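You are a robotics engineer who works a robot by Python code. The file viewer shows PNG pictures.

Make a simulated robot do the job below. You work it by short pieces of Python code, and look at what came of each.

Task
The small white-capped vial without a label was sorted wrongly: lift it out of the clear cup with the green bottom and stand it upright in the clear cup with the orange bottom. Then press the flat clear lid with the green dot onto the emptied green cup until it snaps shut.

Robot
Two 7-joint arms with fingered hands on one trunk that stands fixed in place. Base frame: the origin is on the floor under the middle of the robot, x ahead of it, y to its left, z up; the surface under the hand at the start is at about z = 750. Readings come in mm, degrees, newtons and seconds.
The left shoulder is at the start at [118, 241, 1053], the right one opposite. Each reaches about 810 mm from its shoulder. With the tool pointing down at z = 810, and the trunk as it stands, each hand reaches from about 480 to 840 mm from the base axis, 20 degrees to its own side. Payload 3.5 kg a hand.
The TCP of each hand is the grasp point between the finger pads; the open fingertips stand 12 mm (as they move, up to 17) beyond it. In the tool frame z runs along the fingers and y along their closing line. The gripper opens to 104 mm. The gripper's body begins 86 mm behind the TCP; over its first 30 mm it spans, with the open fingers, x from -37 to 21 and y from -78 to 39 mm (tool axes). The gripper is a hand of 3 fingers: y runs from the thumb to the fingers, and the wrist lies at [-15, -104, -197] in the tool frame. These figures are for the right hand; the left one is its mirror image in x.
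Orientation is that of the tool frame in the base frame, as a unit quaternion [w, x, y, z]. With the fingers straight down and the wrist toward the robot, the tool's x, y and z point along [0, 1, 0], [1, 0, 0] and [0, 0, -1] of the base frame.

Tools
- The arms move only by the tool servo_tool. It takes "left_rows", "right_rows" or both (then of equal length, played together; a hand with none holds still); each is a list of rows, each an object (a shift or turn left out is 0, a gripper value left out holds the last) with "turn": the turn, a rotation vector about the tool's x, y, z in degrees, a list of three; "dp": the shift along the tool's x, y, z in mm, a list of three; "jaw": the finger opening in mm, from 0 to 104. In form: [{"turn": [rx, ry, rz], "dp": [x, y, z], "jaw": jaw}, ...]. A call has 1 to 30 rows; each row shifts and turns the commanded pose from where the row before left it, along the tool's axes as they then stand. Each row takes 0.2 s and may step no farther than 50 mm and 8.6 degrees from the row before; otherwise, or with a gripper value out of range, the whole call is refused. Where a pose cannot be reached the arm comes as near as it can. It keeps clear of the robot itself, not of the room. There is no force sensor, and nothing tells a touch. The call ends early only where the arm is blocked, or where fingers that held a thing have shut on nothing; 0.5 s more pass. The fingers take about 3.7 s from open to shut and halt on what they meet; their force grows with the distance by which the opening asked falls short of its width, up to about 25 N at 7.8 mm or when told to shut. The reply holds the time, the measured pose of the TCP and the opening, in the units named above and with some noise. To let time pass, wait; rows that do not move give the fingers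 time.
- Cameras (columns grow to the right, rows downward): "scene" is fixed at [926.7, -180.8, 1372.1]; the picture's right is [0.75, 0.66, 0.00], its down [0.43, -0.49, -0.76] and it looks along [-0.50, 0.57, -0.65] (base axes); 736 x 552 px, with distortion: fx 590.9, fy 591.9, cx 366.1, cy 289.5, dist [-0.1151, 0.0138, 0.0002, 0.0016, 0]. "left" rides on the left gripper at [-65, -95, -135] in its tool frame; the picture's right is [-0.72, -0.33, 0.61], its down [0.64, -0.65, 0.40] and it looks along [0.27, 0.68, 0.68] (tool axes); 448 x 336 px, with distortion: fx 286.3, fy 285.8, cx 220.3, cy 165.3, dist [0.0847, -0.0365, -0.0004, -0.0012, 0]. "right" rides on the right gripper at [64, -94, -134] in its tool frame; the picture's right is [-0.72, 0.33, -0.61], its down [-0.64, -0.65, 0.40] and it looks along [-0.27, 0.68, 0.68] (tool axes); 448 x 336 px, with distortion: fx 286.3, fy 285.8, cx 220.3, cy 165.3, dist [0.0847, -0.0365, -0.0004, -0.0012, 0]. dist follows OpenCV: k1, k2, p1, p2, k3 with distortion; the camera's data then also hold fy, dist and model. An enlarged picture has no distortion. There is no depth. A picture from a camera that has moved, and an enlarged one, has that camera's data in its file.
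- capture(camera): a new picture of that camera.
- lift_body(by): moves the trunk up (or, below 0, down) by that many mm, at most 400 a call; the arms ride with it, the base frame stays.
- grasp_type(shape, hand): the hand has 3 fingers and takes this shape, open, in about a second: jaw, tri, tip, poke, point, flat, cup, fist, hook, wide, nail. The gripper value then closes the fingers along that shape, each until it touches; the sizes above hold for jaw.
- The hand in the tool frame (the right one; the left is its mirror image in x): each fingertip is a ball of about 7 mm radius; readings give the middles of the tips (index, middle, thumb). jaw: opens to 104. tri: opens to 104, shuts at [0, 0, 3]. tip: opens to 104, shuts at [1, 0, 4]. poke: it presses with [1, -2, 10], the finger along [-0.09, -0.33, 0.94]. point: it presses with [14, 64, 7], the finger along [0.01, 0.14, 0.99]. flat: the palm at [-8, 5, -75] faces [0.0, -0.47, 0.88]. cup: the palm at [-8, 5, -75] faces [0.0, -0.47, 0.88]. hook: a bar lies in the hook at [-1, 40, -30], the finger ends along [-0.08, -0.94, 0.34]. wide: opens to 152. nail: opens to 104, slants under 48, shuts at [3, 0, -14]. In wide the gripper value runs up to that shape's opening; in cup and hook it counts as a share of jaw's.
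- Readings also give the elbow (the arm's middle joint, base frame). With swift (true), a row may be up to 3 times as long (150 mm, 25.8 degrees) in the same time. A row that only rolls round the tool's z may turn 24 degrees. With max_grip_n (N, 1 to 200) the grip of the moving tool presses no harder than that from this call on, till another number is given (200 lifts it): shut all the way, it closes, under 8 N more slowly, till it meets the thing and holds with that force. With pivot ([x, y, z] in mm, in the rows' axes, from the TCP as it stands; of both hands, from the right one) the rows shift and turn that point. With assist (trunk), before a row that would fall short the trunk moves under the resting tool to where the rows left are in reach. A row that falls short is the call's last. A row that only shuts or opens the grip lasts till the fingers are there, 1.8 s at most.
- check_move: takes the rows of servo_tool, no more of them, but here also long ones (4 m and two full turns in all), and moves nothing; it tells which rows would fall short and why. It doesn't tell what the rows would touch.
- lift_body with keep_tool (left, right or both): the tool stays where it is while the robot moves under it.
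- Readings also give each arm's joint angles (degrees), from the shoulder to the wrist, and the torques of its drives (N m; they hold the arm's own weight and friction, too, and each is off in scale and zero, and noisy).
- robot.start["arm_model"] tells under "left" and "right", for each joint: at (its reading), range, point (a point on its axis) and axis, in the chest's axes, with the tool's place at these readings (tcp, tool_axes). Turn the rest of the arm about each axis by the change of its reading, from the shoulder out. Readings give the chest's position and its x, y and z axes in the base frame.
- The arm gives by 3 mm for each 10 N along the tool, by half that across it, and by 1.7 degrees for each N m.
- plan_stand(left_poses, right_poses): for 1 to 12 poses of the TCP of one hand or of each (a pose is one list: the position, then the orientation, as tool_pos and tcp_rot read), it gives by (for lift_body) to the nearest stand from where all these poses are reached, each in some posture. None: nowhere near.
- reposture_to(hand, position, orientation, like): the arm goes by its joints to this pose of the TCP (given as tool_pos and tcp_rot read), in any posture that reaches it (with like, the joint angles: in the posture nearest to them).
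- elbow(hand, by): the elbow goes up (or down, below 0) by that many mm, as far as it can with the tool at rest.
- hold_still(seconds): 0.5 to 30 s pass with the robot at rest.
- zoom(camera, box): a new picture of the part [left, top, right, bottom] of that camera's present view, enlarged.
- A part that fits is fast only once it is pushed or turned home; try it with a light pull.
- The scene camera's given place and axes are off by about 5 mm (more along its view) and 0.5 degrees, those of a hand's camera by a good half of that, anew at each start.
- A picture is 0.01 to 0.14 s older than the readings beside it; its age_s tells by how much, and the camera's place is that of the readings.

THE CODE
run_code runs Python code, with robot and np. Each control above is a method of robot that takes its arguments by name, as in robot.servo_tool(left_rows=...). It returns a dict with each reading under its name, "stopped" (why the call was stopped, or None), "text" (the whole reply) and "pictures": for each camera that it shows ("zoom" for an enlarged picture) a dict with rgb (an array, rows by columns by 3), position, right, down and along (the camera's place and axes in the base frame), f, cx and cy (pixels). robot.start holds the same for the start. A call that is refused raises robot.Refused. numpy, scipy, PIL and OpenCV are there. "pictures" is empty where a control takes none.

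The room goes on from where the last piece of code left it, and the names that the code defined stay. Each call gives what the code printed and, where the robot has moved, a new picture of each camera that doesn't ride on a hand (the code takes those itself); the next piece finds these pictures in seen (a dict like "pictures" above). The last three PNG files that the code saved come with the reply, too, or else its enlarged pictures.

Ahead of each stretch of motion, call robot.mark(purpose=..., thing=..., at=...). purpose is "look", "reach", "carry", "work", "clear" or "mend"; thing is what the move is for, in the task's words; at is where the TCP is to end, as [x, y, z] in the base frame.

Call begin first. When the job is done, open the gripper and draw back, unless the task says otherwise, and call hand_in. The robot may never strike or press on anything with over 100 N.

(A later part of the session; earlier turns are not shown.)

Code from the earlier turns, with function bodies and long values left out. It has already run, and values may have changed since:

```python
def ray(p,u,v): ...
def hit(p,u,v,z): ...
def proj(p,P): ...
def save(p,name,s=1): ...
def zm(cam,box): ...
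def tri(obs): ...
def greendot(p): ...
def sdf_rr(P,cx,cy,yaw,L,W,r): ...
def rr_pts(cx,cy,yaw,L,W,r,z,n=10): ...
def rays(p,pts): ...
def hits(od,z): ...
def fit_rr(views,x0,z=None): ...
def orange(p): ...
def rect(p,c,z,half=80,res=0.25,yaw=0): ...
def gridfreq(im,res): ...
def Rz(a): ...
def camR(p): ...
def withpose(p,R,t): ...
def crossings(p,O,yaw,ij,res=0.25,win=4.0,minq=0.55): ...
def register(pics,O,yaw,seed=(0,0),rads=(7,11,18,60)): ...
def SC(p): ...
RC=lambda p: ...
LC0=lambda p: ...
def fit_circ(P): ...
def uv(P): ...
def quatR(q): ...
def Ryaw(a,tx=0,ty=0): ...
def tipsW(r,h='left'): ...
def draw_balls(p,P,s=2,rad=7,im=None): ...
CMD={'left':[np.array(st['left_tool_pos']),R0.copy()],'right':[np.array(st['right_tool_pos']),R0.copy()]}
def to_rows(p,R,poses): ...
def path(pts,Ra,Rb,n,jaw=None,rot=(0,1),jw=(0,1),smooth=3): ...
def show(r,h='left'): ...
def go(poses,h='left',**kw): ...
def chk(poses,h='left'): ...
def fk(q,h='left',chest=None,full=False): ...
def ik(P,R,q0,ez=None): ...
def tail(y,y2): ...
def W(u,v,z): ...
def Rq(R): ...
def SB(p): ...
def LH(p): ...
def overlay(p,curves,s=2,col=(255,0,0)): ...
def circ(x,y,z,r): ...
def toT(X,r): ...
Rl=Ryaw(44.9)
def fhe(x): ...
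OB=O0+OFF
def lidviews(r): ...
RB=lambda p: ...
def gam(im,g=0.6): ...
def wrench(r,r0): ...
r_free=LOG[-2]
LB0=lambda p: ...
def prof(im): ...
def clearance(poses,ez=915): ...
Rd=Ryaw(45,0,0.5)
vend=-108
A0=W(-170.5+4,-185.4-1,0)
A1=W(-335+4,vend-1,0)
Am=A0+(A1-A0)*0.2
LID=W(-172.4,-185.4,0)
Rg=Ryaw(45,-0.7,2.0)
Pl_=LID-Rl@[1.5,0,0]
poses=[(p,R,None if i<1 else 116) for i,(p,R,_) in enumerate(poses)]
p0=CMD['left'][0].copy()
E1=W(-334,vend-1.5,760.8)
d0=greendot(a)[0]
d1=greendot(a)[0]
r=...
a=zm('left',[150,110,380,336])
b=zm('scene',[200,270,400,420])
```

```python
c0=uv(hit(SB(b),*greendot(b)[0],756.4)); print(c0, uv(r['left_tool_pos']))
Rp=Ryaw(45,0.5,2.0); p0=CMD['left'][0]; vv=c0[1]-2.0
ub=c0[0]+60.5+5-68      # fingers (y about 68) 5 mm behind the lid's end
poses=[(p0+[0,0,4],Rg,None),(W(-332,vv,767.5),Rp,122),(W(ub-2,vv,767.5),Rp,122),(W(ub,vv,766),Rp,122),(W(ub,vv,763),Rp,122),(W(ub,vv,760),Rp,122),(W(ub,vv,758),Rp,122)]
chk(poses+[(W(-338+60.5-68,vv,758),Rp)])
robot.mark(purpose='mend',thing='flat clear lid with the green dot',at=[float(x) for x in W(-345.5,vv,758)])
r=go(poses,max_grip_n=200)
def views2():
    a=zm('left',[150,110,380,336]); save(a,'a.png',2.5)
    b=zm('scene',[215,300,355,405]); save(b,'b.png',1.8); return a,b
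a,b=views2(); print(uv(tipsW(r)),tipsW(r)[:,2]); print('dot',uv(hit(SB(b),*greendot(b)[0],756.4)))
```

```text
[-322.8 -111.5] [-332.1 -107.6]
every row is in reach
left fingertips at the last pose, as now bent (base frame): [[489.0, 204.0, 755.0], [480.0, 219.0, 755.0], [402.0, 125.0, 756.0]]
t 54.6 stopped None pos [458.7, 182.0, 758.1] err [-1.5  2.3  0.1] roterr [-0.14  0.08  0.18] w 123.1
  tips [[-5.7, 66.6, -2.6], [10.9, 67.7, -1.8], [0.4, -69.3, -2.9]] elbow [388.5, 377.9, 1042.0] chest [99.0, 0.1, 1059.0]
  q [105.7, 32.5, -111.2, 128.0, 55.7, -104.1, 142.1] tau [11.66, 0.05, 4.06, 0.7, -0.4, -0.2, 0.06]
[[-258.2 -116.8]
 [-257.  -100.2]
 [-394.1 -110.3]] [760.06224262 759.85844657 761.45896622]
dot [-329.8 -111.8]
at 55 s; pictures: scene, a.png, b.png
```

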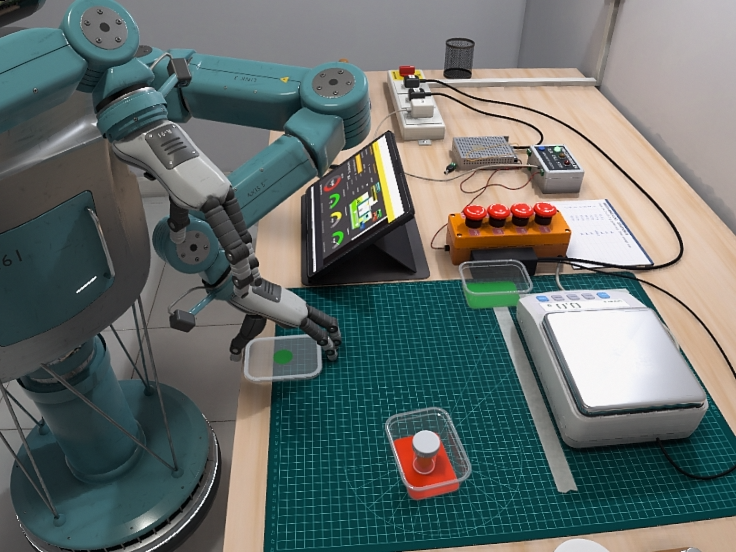

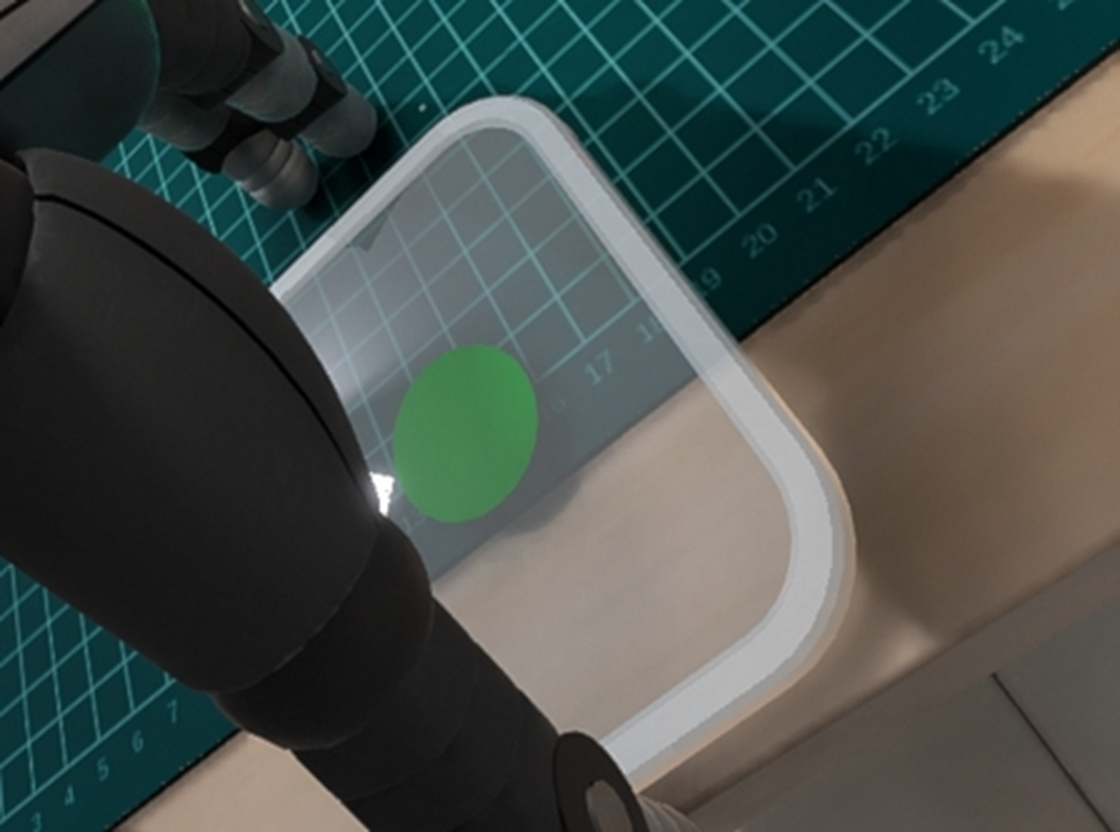

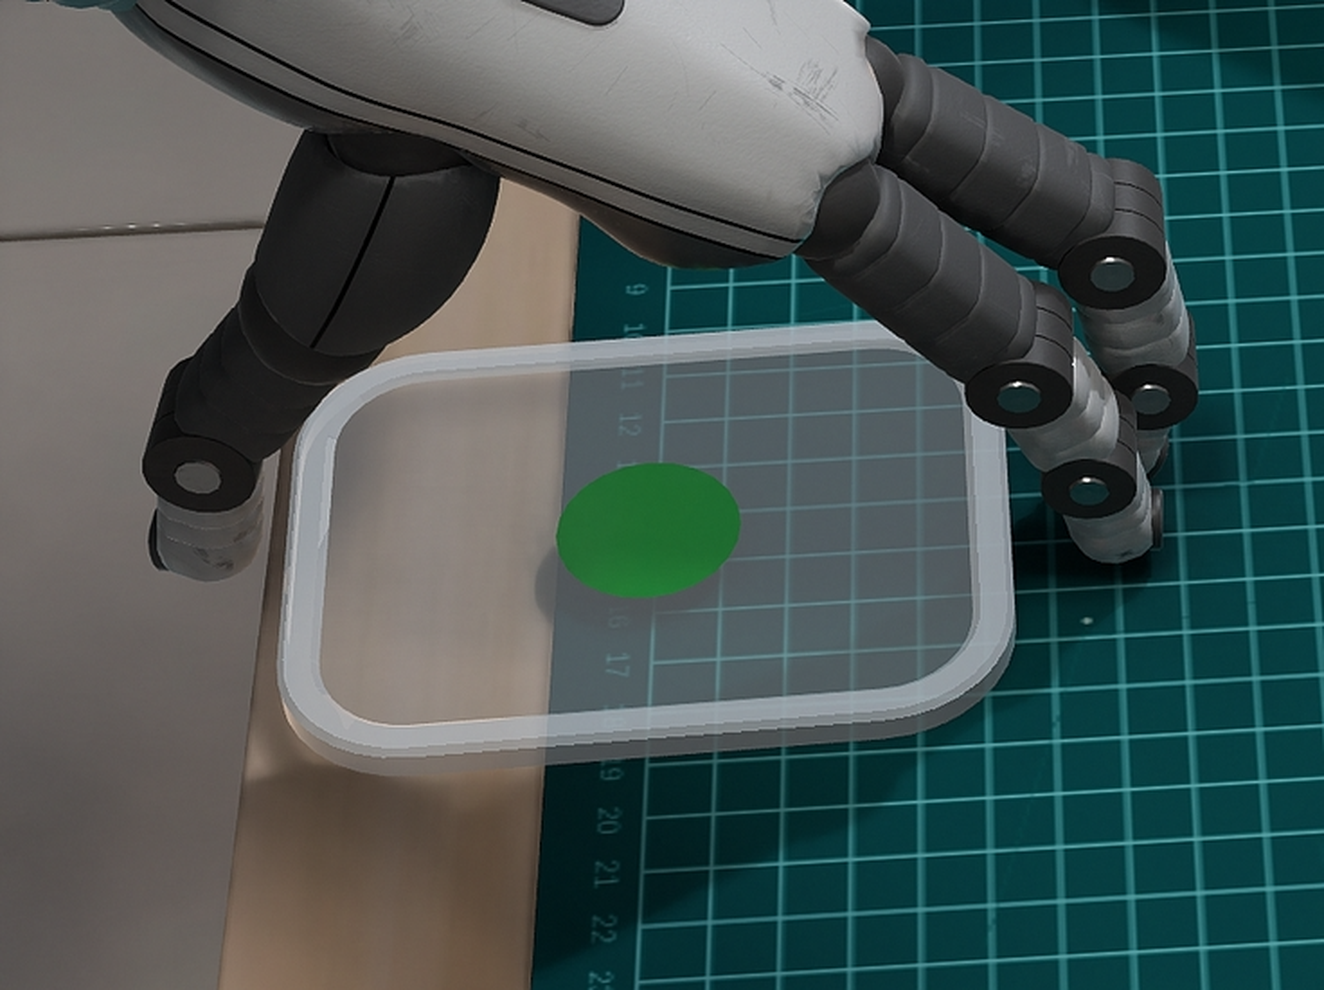

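```python
p0=CMD['left'][0]; U=Rz(45)[:,0]; Vv=Rz(45)[:,1]
r=go(path([p0,p0-19*U],Rp,Rp,5))
a,b=views2(); print(uv(tipsW(r)),tipsW(r)[:,2]); print('dot',uv(hit(SB(b),*greendot(b)[0],756.4)))
save(rect(SB(b),W(-338,-112,0),756.3,half=65,res=0.15,yaw=45),'c.png')
```

```text
t 56.0 stopped None pos [446.1, 167.9, 758.0] err [-0.7  1.6  0. ] roterr [-0.46  0.21  0.27] w 123.0
  tips [[-6.3, 67.9, -2.9], [11.2, 68.5, -0.8], [-0.6, -69.5, -3.7]] elbow [391.4, 366.6, 1036.3] chest [98.9, 0.2, 1059.0]
  q [104.6, 29.9, -110.4, 129.4, 56.6, -106.6, 145.5] tau [10.28, -0.41, 3.55, 1.35, -0.01, 0.18, -0.03]
[[-275.8 -118.6]
 [-275.1 -101. ]
 [-413.2 -112.3]] [760.59101583 759.16747814 761.73923932]
dot [-338.3 -111.7]
at 56 s; pictures: scene, a.png, b.png, c.png
```

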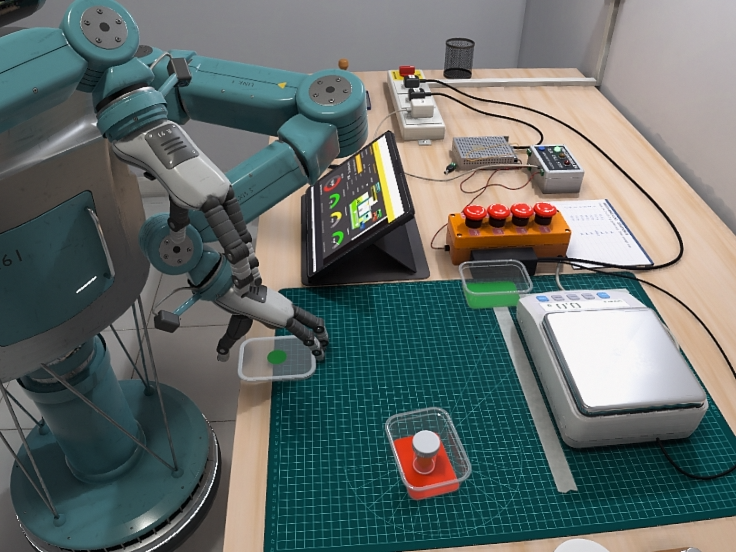

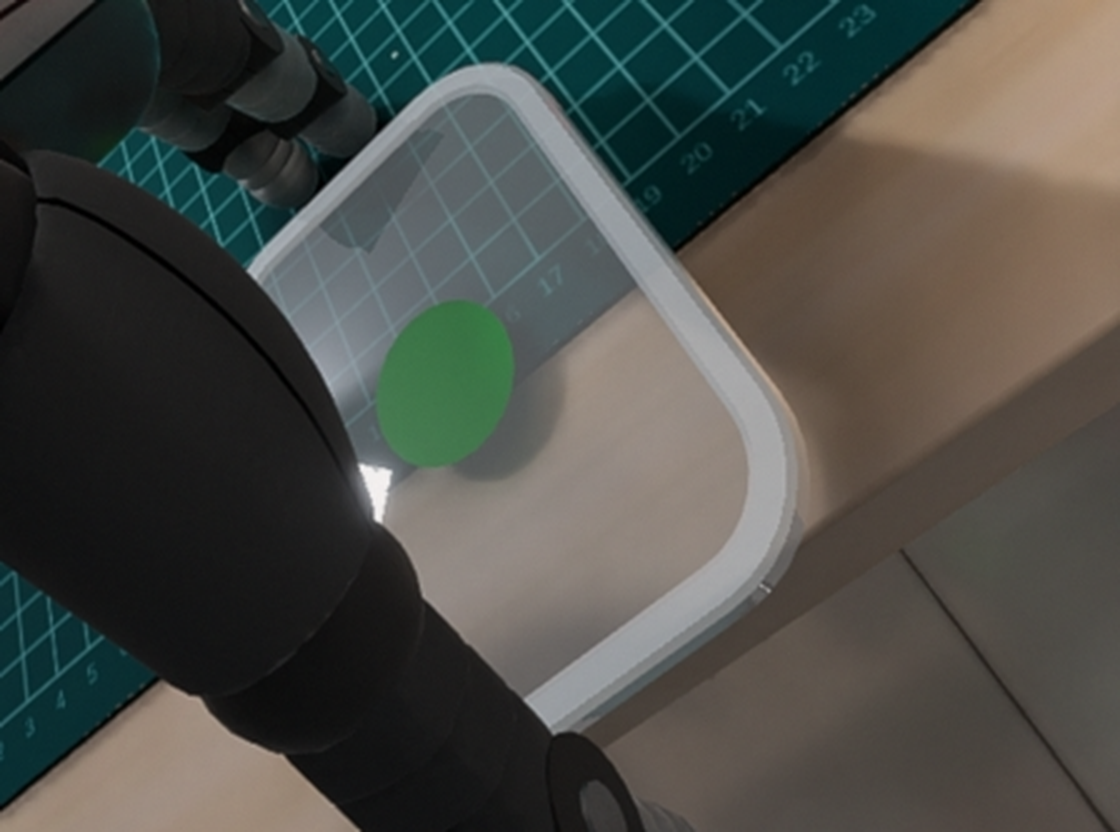

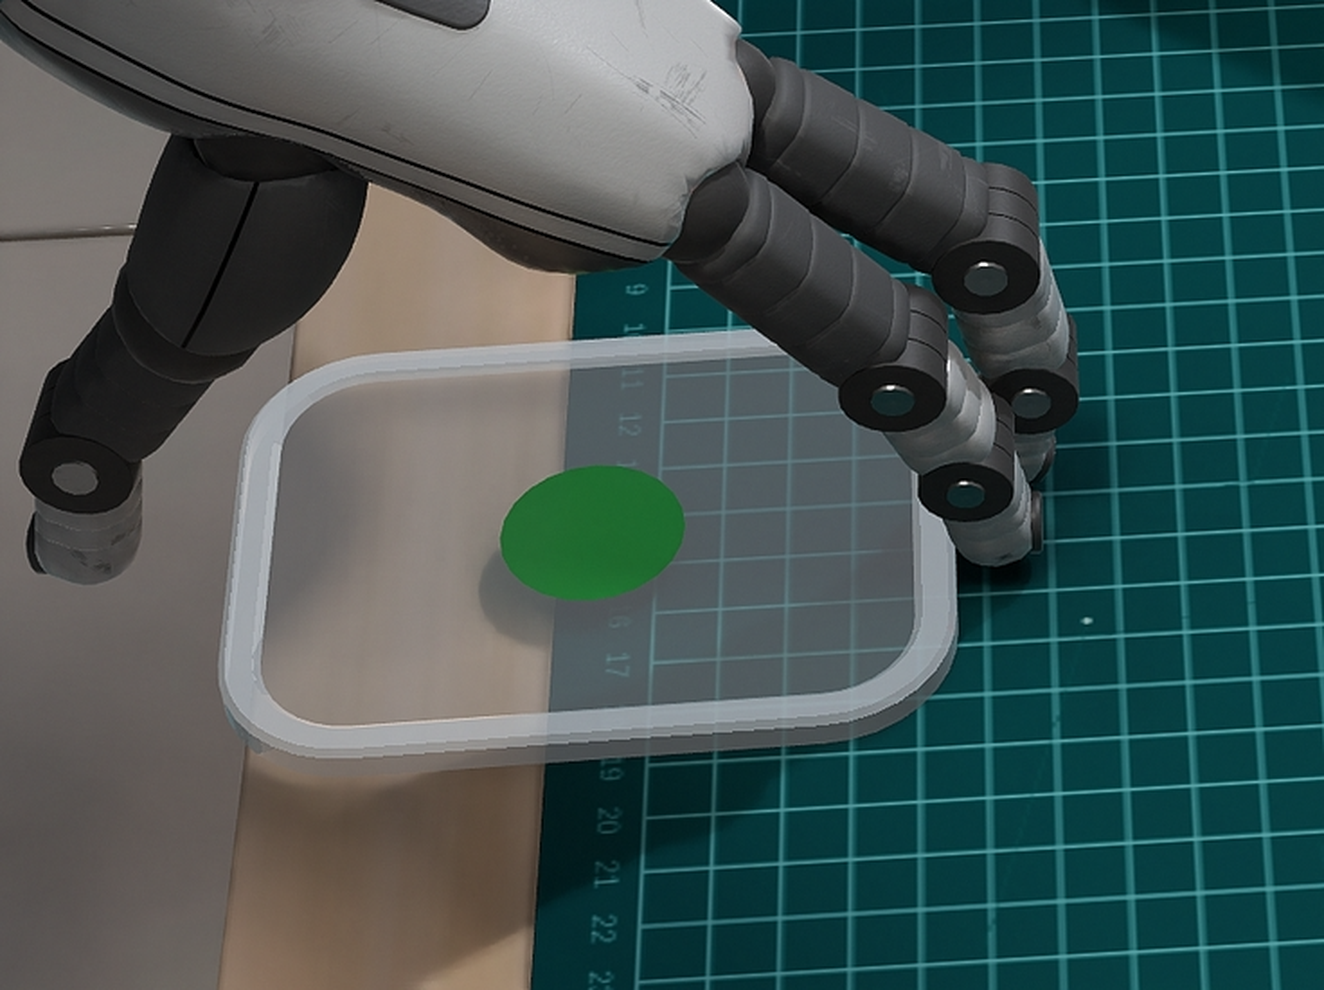

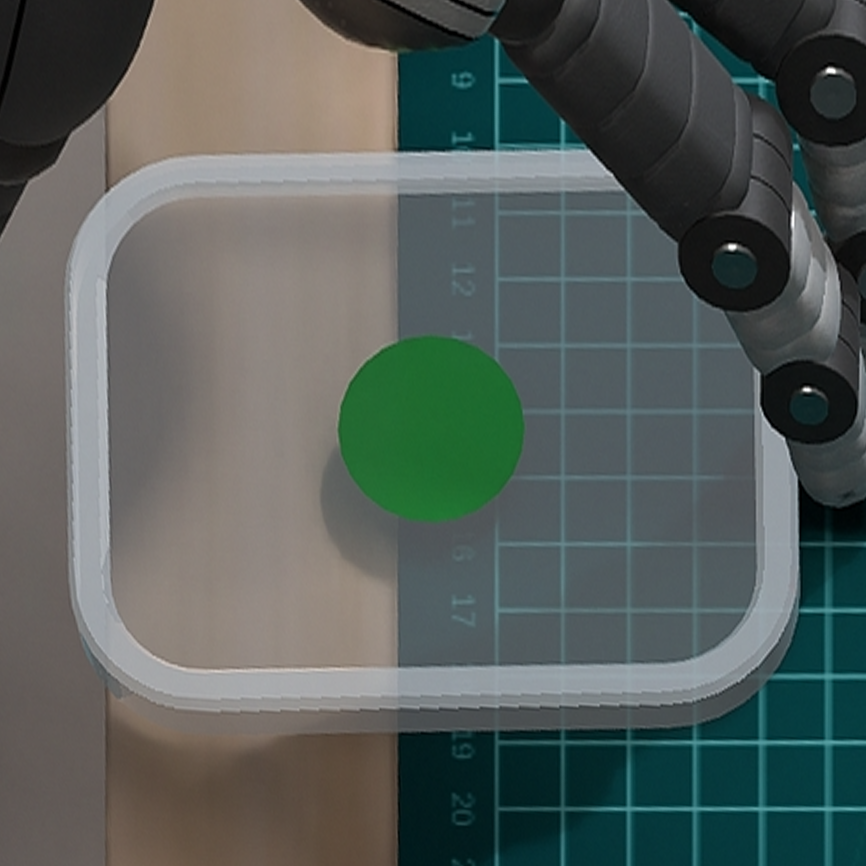

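```python
p0=CMD['left'][0]; Rw=Ryaw(-44.4,0,0)
G=W(-363.5,-112.3,0)
poses=path([p0,p0+3*U+[0,0,12],p0+8*U+[0,0,24],W(-332,-135,783),W(-360,-128,781),G+[0,0,778],G+[0,0,772]],Rp,Rw,18,jaw=(122,94),rot=(0.18,0.97),jw=(0.25,0.8))
print(max(np.linalg.norm(x['turn']) for x in to_rows(*CMD['left'],poses))); print(np.round([np.r_[uv(q[0]),q[0][2]] for q in poses]))
t=robot.check_move(left_rows=to_rows(*CMD['left'],poses+[(G+[0,0,760],Rw),(W(-350,-110,830),Rw),(W(-150,-110,850),Rw),(W(-25,-40,840),Rw),(W(-25,0,797),Rw)]))['text']; print(t)
if t.startswith('every row'):
    robot.mark(purpose='reach',thing='flat clear lid with the green dot',at=[float(G[0]),float(G[1]),761])
    r=go(poses); r_free=r
    a=robot.capture(camera='left')['pictures']['left']; save(a,'a.png',2.5)
    b=zm('scene',[200,290,340,400]); save(draw_balls(SB(b),tipsW(r),1.8),'b.png')
    print(uv(tipsW(r)),tipsW(r)[:,2]); print('dot',uv(hit(SB(b),*greendot(b)[0],756.4)),uv(hit(LH(a),*greendot(a)[0],756.4)))
```

```text
7.850423325034691
[[-344. -114.  759.]
 [-344. -114.  760.]
 [-343. -114.  763.]
 [-342. -114.  768.]
 [-340. -114.  773.]
 [-337. -114.  779.]
 [-335. -120.  782.]
 [-334. -126.  783.]
 [-337. -132.  783.]
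 [-344. -132.  782.]
 [-350. -130.  782.]
 [-356. -128.  781.]
 [-361. -123.  780.]
 [-362. -118.  779.]
 [-363. -114.  777.]
 [-364. -112.  775.]
 [-364. -112.  773.]
 [-364. -112.  772.]]
every row is in reach
left fingertips at the last pose, as now bent (base frame): [[635.0, 422.0, 800.0], [648.0, 433.0, 798.0], [542.0, 522.0, 801.0]]
t 59.9 stopped None pos [429.5, 155.6, 771.9] err [-2.9  2.  -0.1] roterr [-0.15  0.06  0.32] w 93.6
  tips [[-6.4, 50.4, 5.0], [11.3, 54.0, 4.1], [-0.7, -54.9, 3.3]] elbow [291.4, 489.4, 1070.4] chest [99.3, 0.7, 1056.8]
  q [118.2, 59.7, -124.5, 138.4, 44.7, -42.0, 53.0] tau [9.54, -0.89, 4.28, 0.4, -0.41, 0.51, 0.02]
[[-370.2 -159.3]
 [-352.5 -162.8]
 [-365.1  -53.9]] [767.02496051 767.95341527 768.45566412]
dot [-340.1 -111.8] [-346.3 -112. ]
at 60 s; pictures: scene, a.png, b.png
```

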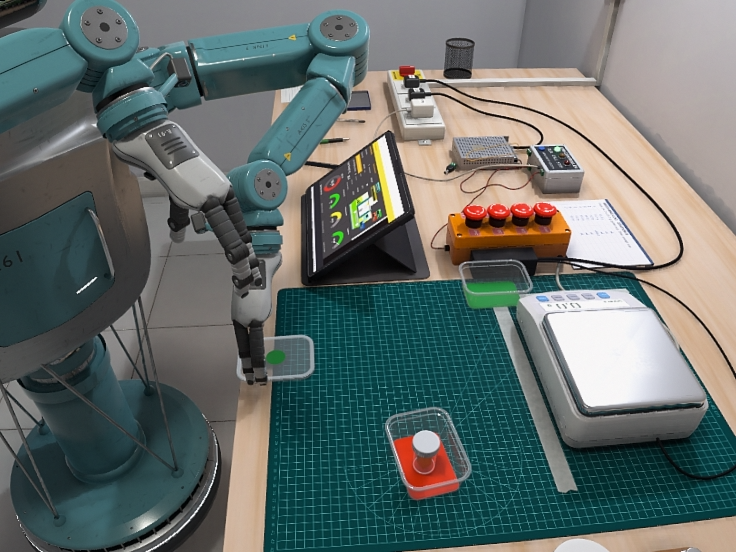

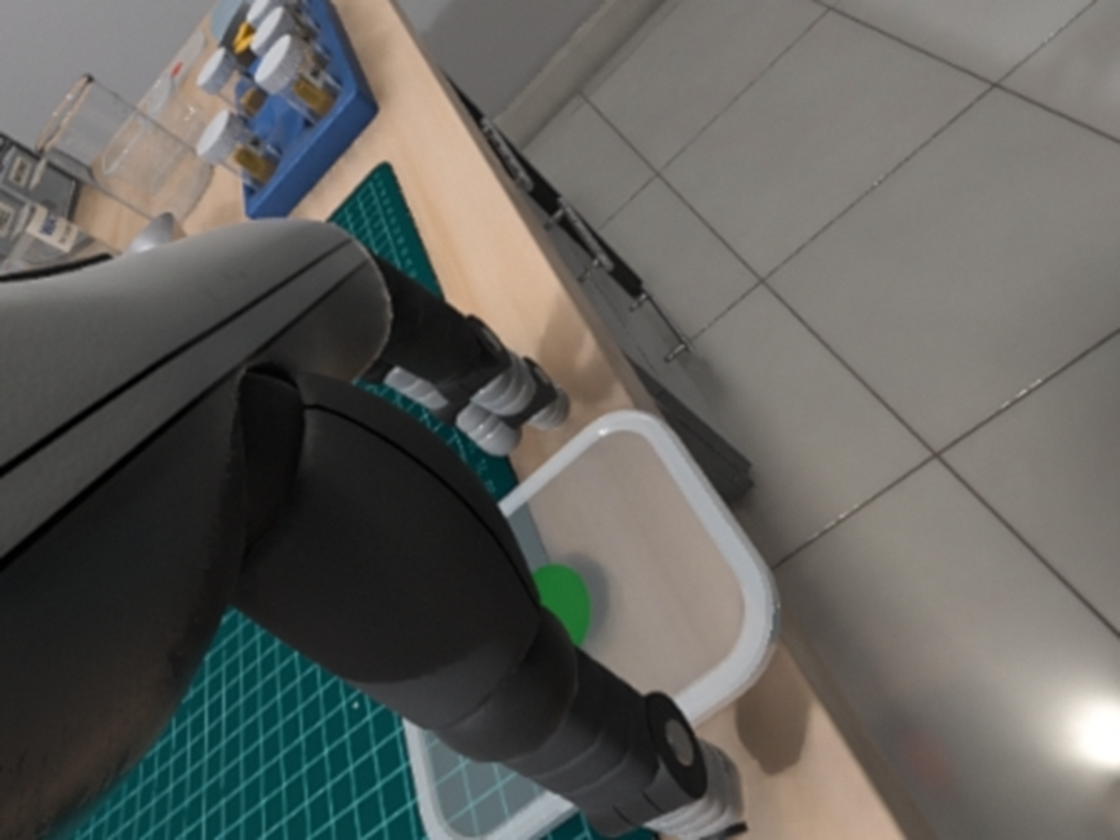

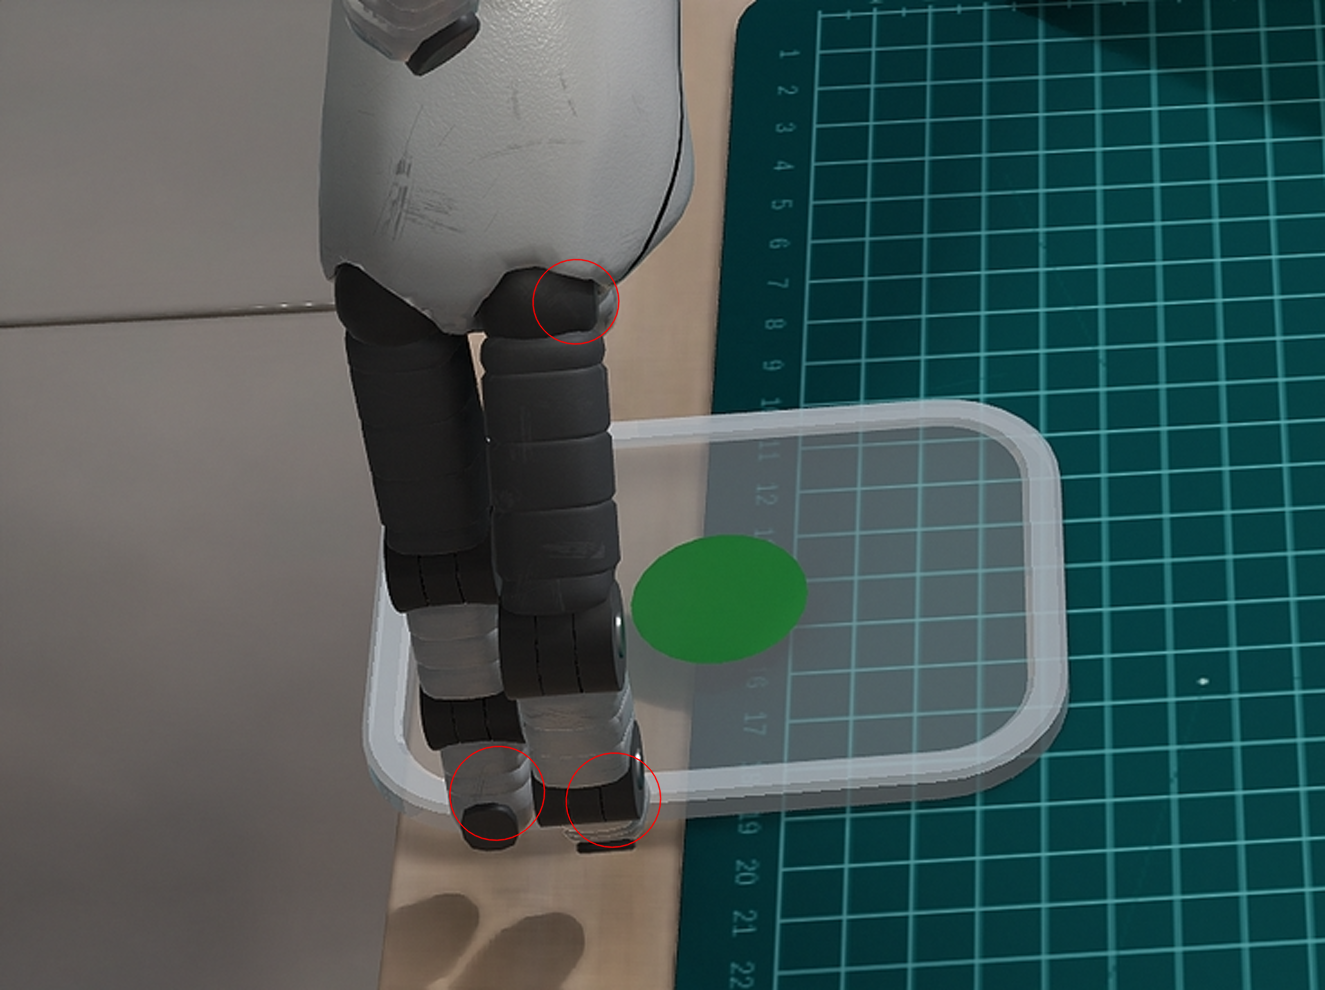

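```python
G=W(-363.0,-115.3,0)
r=go(path([CMD['left'][0],G+[0,0,769],G+[0,0,761.5]],Rw,Rw,5))
def views3():
    a=zm('left',[160,110,360,336]); save(a,'a.png',2.5)
    b=zm('scene',[205,315,330,410]); save(b,'b.png',1.8)
    c=zm('left',[175,135,255,195]); save(c,'c.png',2); return a,b,c
a,b,c=views3()
print(uv(tipsW(r)),tipsW(r)[:,2]); print('dot',uv(hit(SB(b),*greendot(b)[0],756.4)),wrench(r,r_free))
lp5=[zm('left',bb) for bb in ([30,230,170,336],[120,60,210,200])]
P5,ob5=register([LH(p) for p in lp5],OB,45,seed=(-8,8))
```

```text
t 61.4 stopped None pos [433.3, 154.1, 760.7] err [-1.5  2.3 -0.8] roterr [-0.26  0.02  0.21] w 93.6
  tips [[-6.4, 50.4, 5.0], [11.3, 54.0, 4.1], [-0.7, -54.9, 3.3]] elbow [294.4, 484.9, 1065.8] chest [99.2, 0.6, 1056.9]
  q [115.8, 58.8, -124.2, 137.2, 42.0, -41.6, 54.3] tau [9.21, -0.54, 4.17, 0.82, -0.21, 0.44, -0.03]
[[-368.5 -163. ]
 [-350.8 -166.5]
 [-363.5  -57.7]] [755.92289551 756.84428242 757.15497587]
dot [-340.1 -111.9] (array([ 0.1, -2.1, -1.2]), array([-0.04, -0.05,  0.07]))
n 61 med res 0.107 x [-0.04  0.09 -0.02  0.49 -0.07  0.65]
at 61 s; pictures: scene, a.png, b.png, c.png
```

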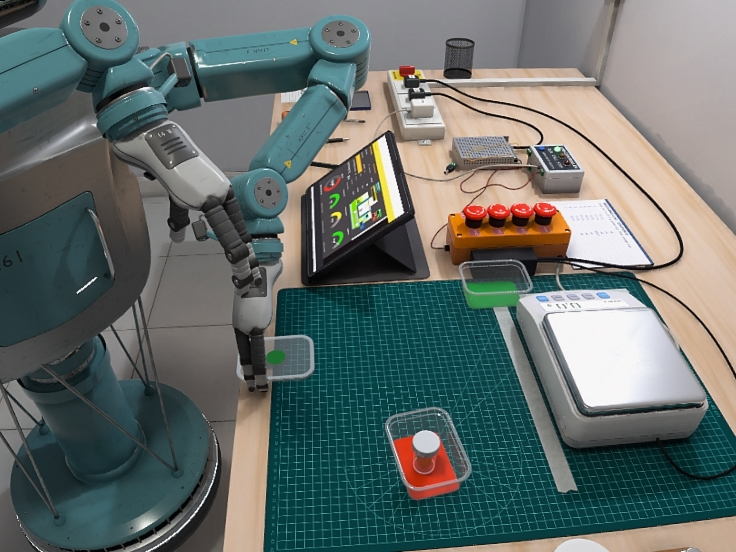

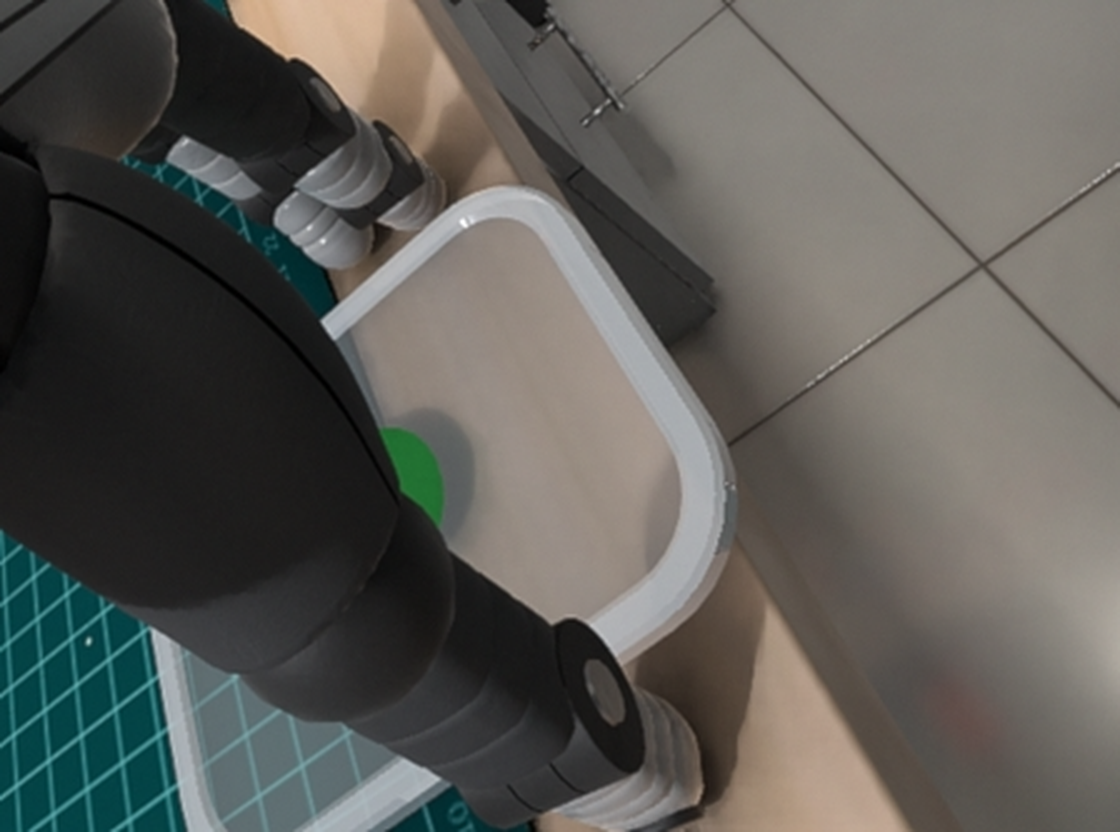

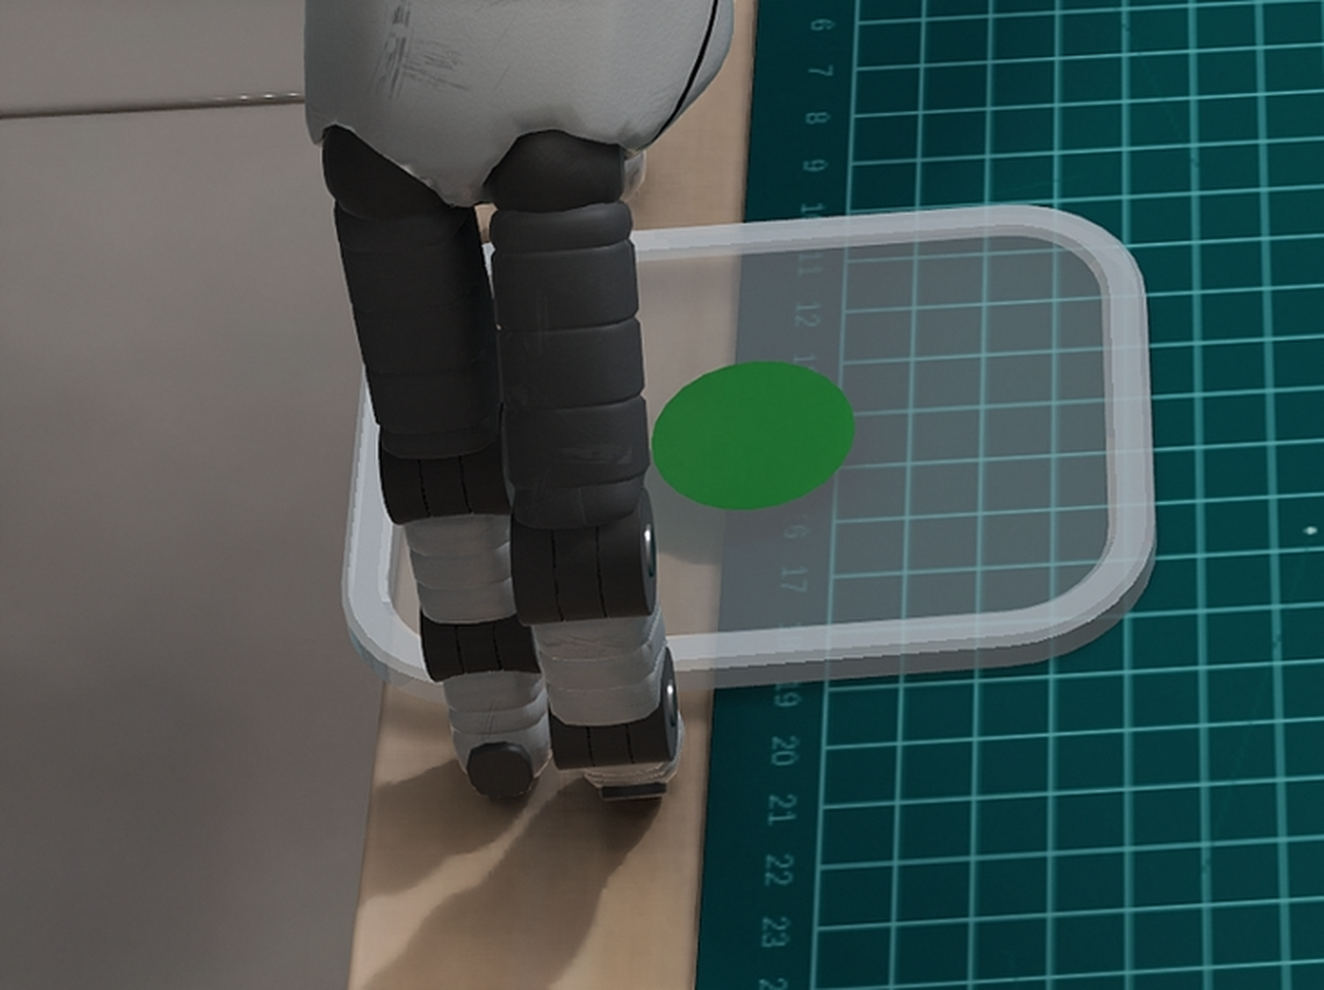

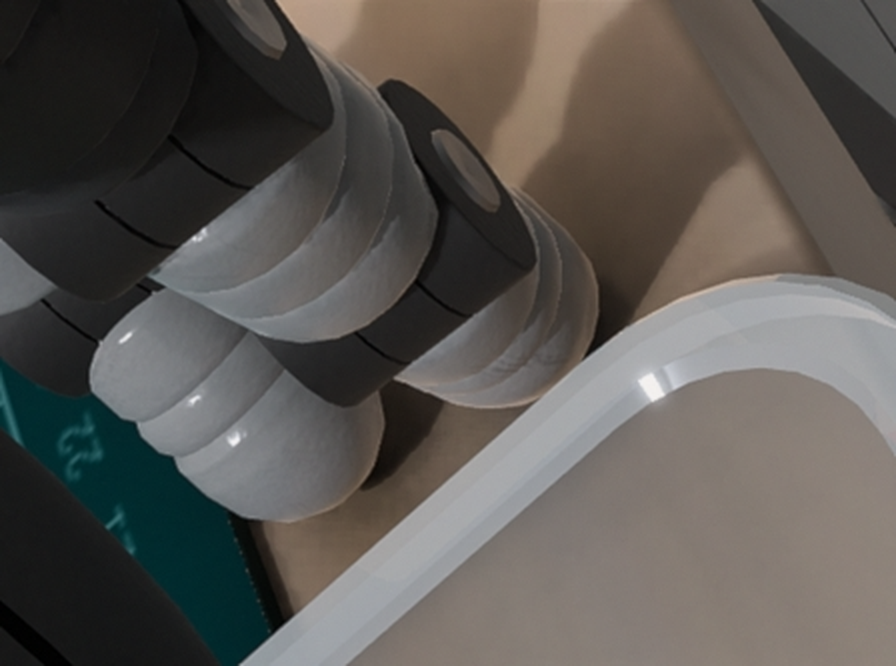

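```python
r=go([(CMD['left'][0],Rw,70)],max_grip_n=8)
a,b,c=views3()
print(uv(tipsW(r)),tipsW(r)[:,2]); print('dot',uv(hit(SB(b),*greendot(b)[0],756.4)),wrench(r,r_free))
```

```text
t 62.7 stopped None pos [433.1, 153.4, 762.6] err [-1.7  1.6  1.1] roterr [-0.26  0.02  0.21] w 81.8
  tips [[-6.1, 49.6, 5.9], [10.9, 47.7, 3.5], [-1.4, -44.9, 3.4]] elbow [294.2, 487.9, 1066.2] chest [99.1, 0.5, 1056.9]
  q [115.9, 58.7, -124.2, 137.2, 42.3, -41.6, 54.2] tau [8.82, -1.17, 3.32, 0.9, -0.06, 0.14, -0.03]
[[-368.9 -162.6]
 [-351.9 -160.6]
 [-364.8  -68.1]] [756.91942713 759.31605867 758.99936419]
dot [-340.1 -114. ] (array([ 0.6, -2.7,  0.4]), array([-0.12,  0.11, -0.03]))
at 63 s; pictures: scene, a.png, b.png, c.png
```

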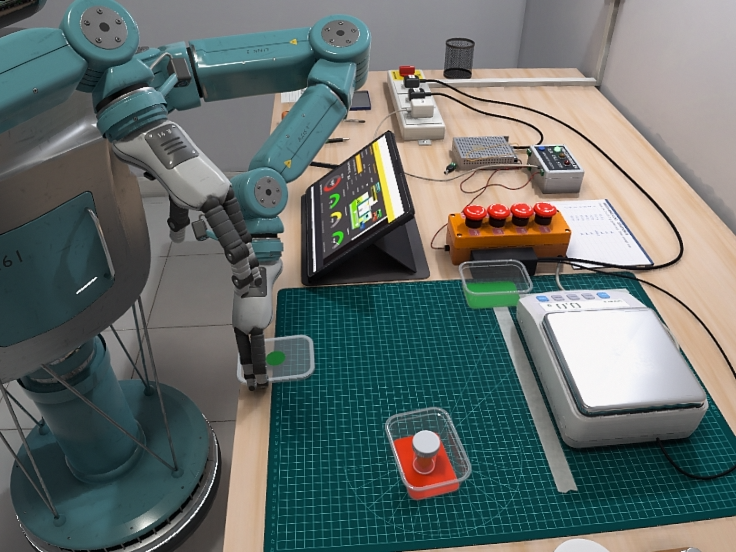

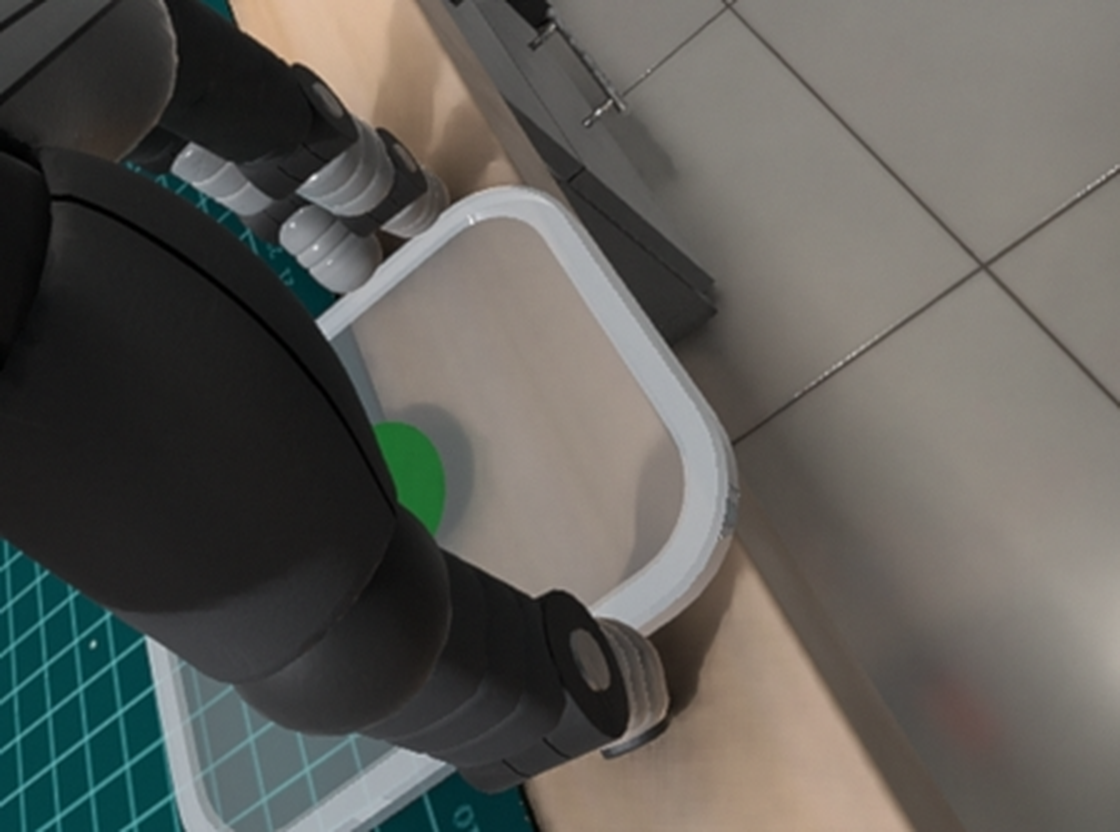

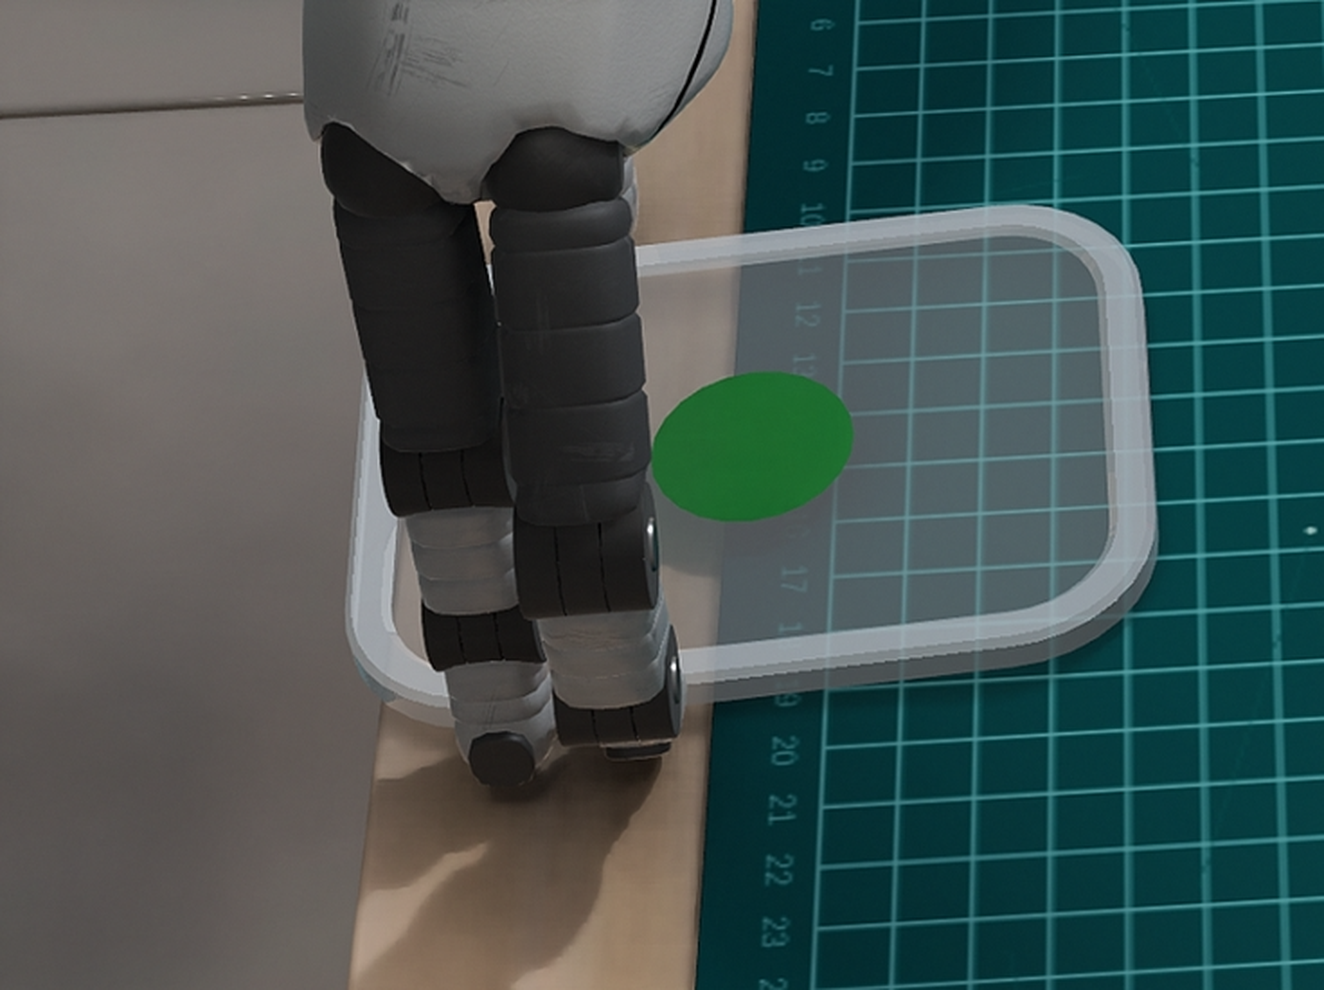

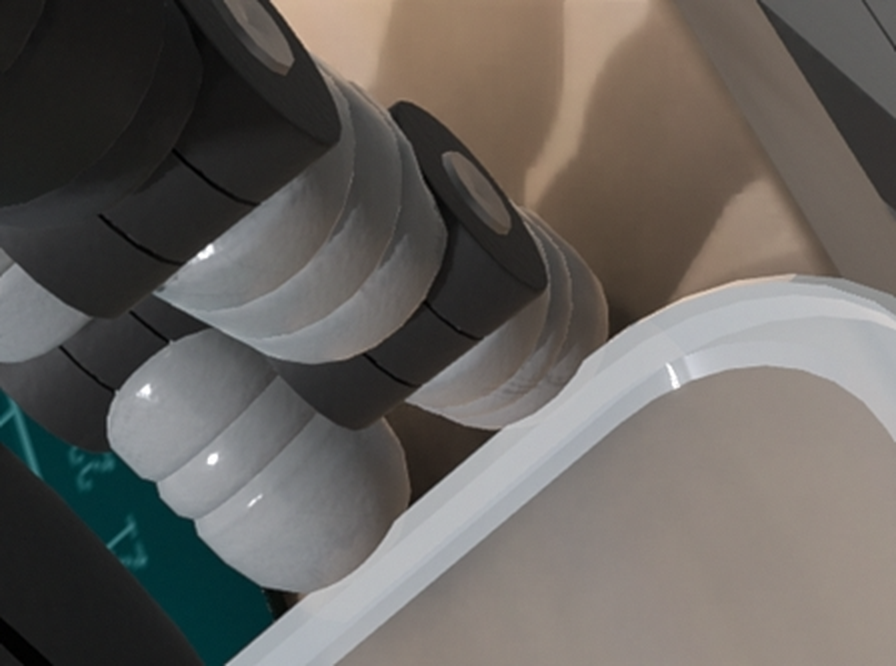

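```python
lp6=[zm('left',bb) for bb in ([30,230,170,336],[120,60,210,200])]
P6,ob6=register([LH(p) for p in lp6],OB,45,seed=(-8,8))
print('cam before/after',P5[1],P6[1])
Cc=withpose(c,*P6); Rt=quatR(r['left_tcp_rot'])
for n,q,xt in (('middle',(305,488),10.9),('index',(503,322),-6.1)):
    o,d=ray(Cc,q[0]/2,q[1]/2); t=(xt-(o-r['left_tool_pos'])@Rt[:,0])/(d@Rt[:,0]); X=o+t*d; print(n,uv(X),X[2])
    for vv_ in (-160,-161,-162,-163):
        t=(vv_-(o-W(0,0,0))@Vv)/(d@Vv); X=o+t*d; print('   ',uv(X),round(X[2],1))
save(draw_balls(Cc,tipsW(r)[:2],2,6.8),'a.png')
save(rect(SB(b),W(-340,-114,0),756.3,half=65,res=0.15,yaw=45),'b.png')
save(rect(withpose(a,*P6),W(-340,-114,0),756.3,half=65,res=0.15,yaw=45),'c.png')
```

```text
n 63 med res 0.099 x [ 0.01  0.05 -0.02  0.24 -0.47  0.77]
cam before/after [324.13106874 175.17750819 894.87319183] [324.48435688 174.87653939 895.78929852]
middle [-351.9 -163.2] 756.9439675935832
    [-353.5 -160. ] 760.0
    [-353. -161.] 759.1
    [-352.5 -162. ] 758.1
    [-351.9 -163. ] 757.1
index [-368.8 -165.1] 754.5982148406733
    [-370.8 -160. ] 759.6
    [-370.4 -161. ] 758.6
    [-370.1 -162. ] 757.7
    [-369.7 -163. ] 756.7
at 63 s; pictures: a.png, b.png, c.png
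```

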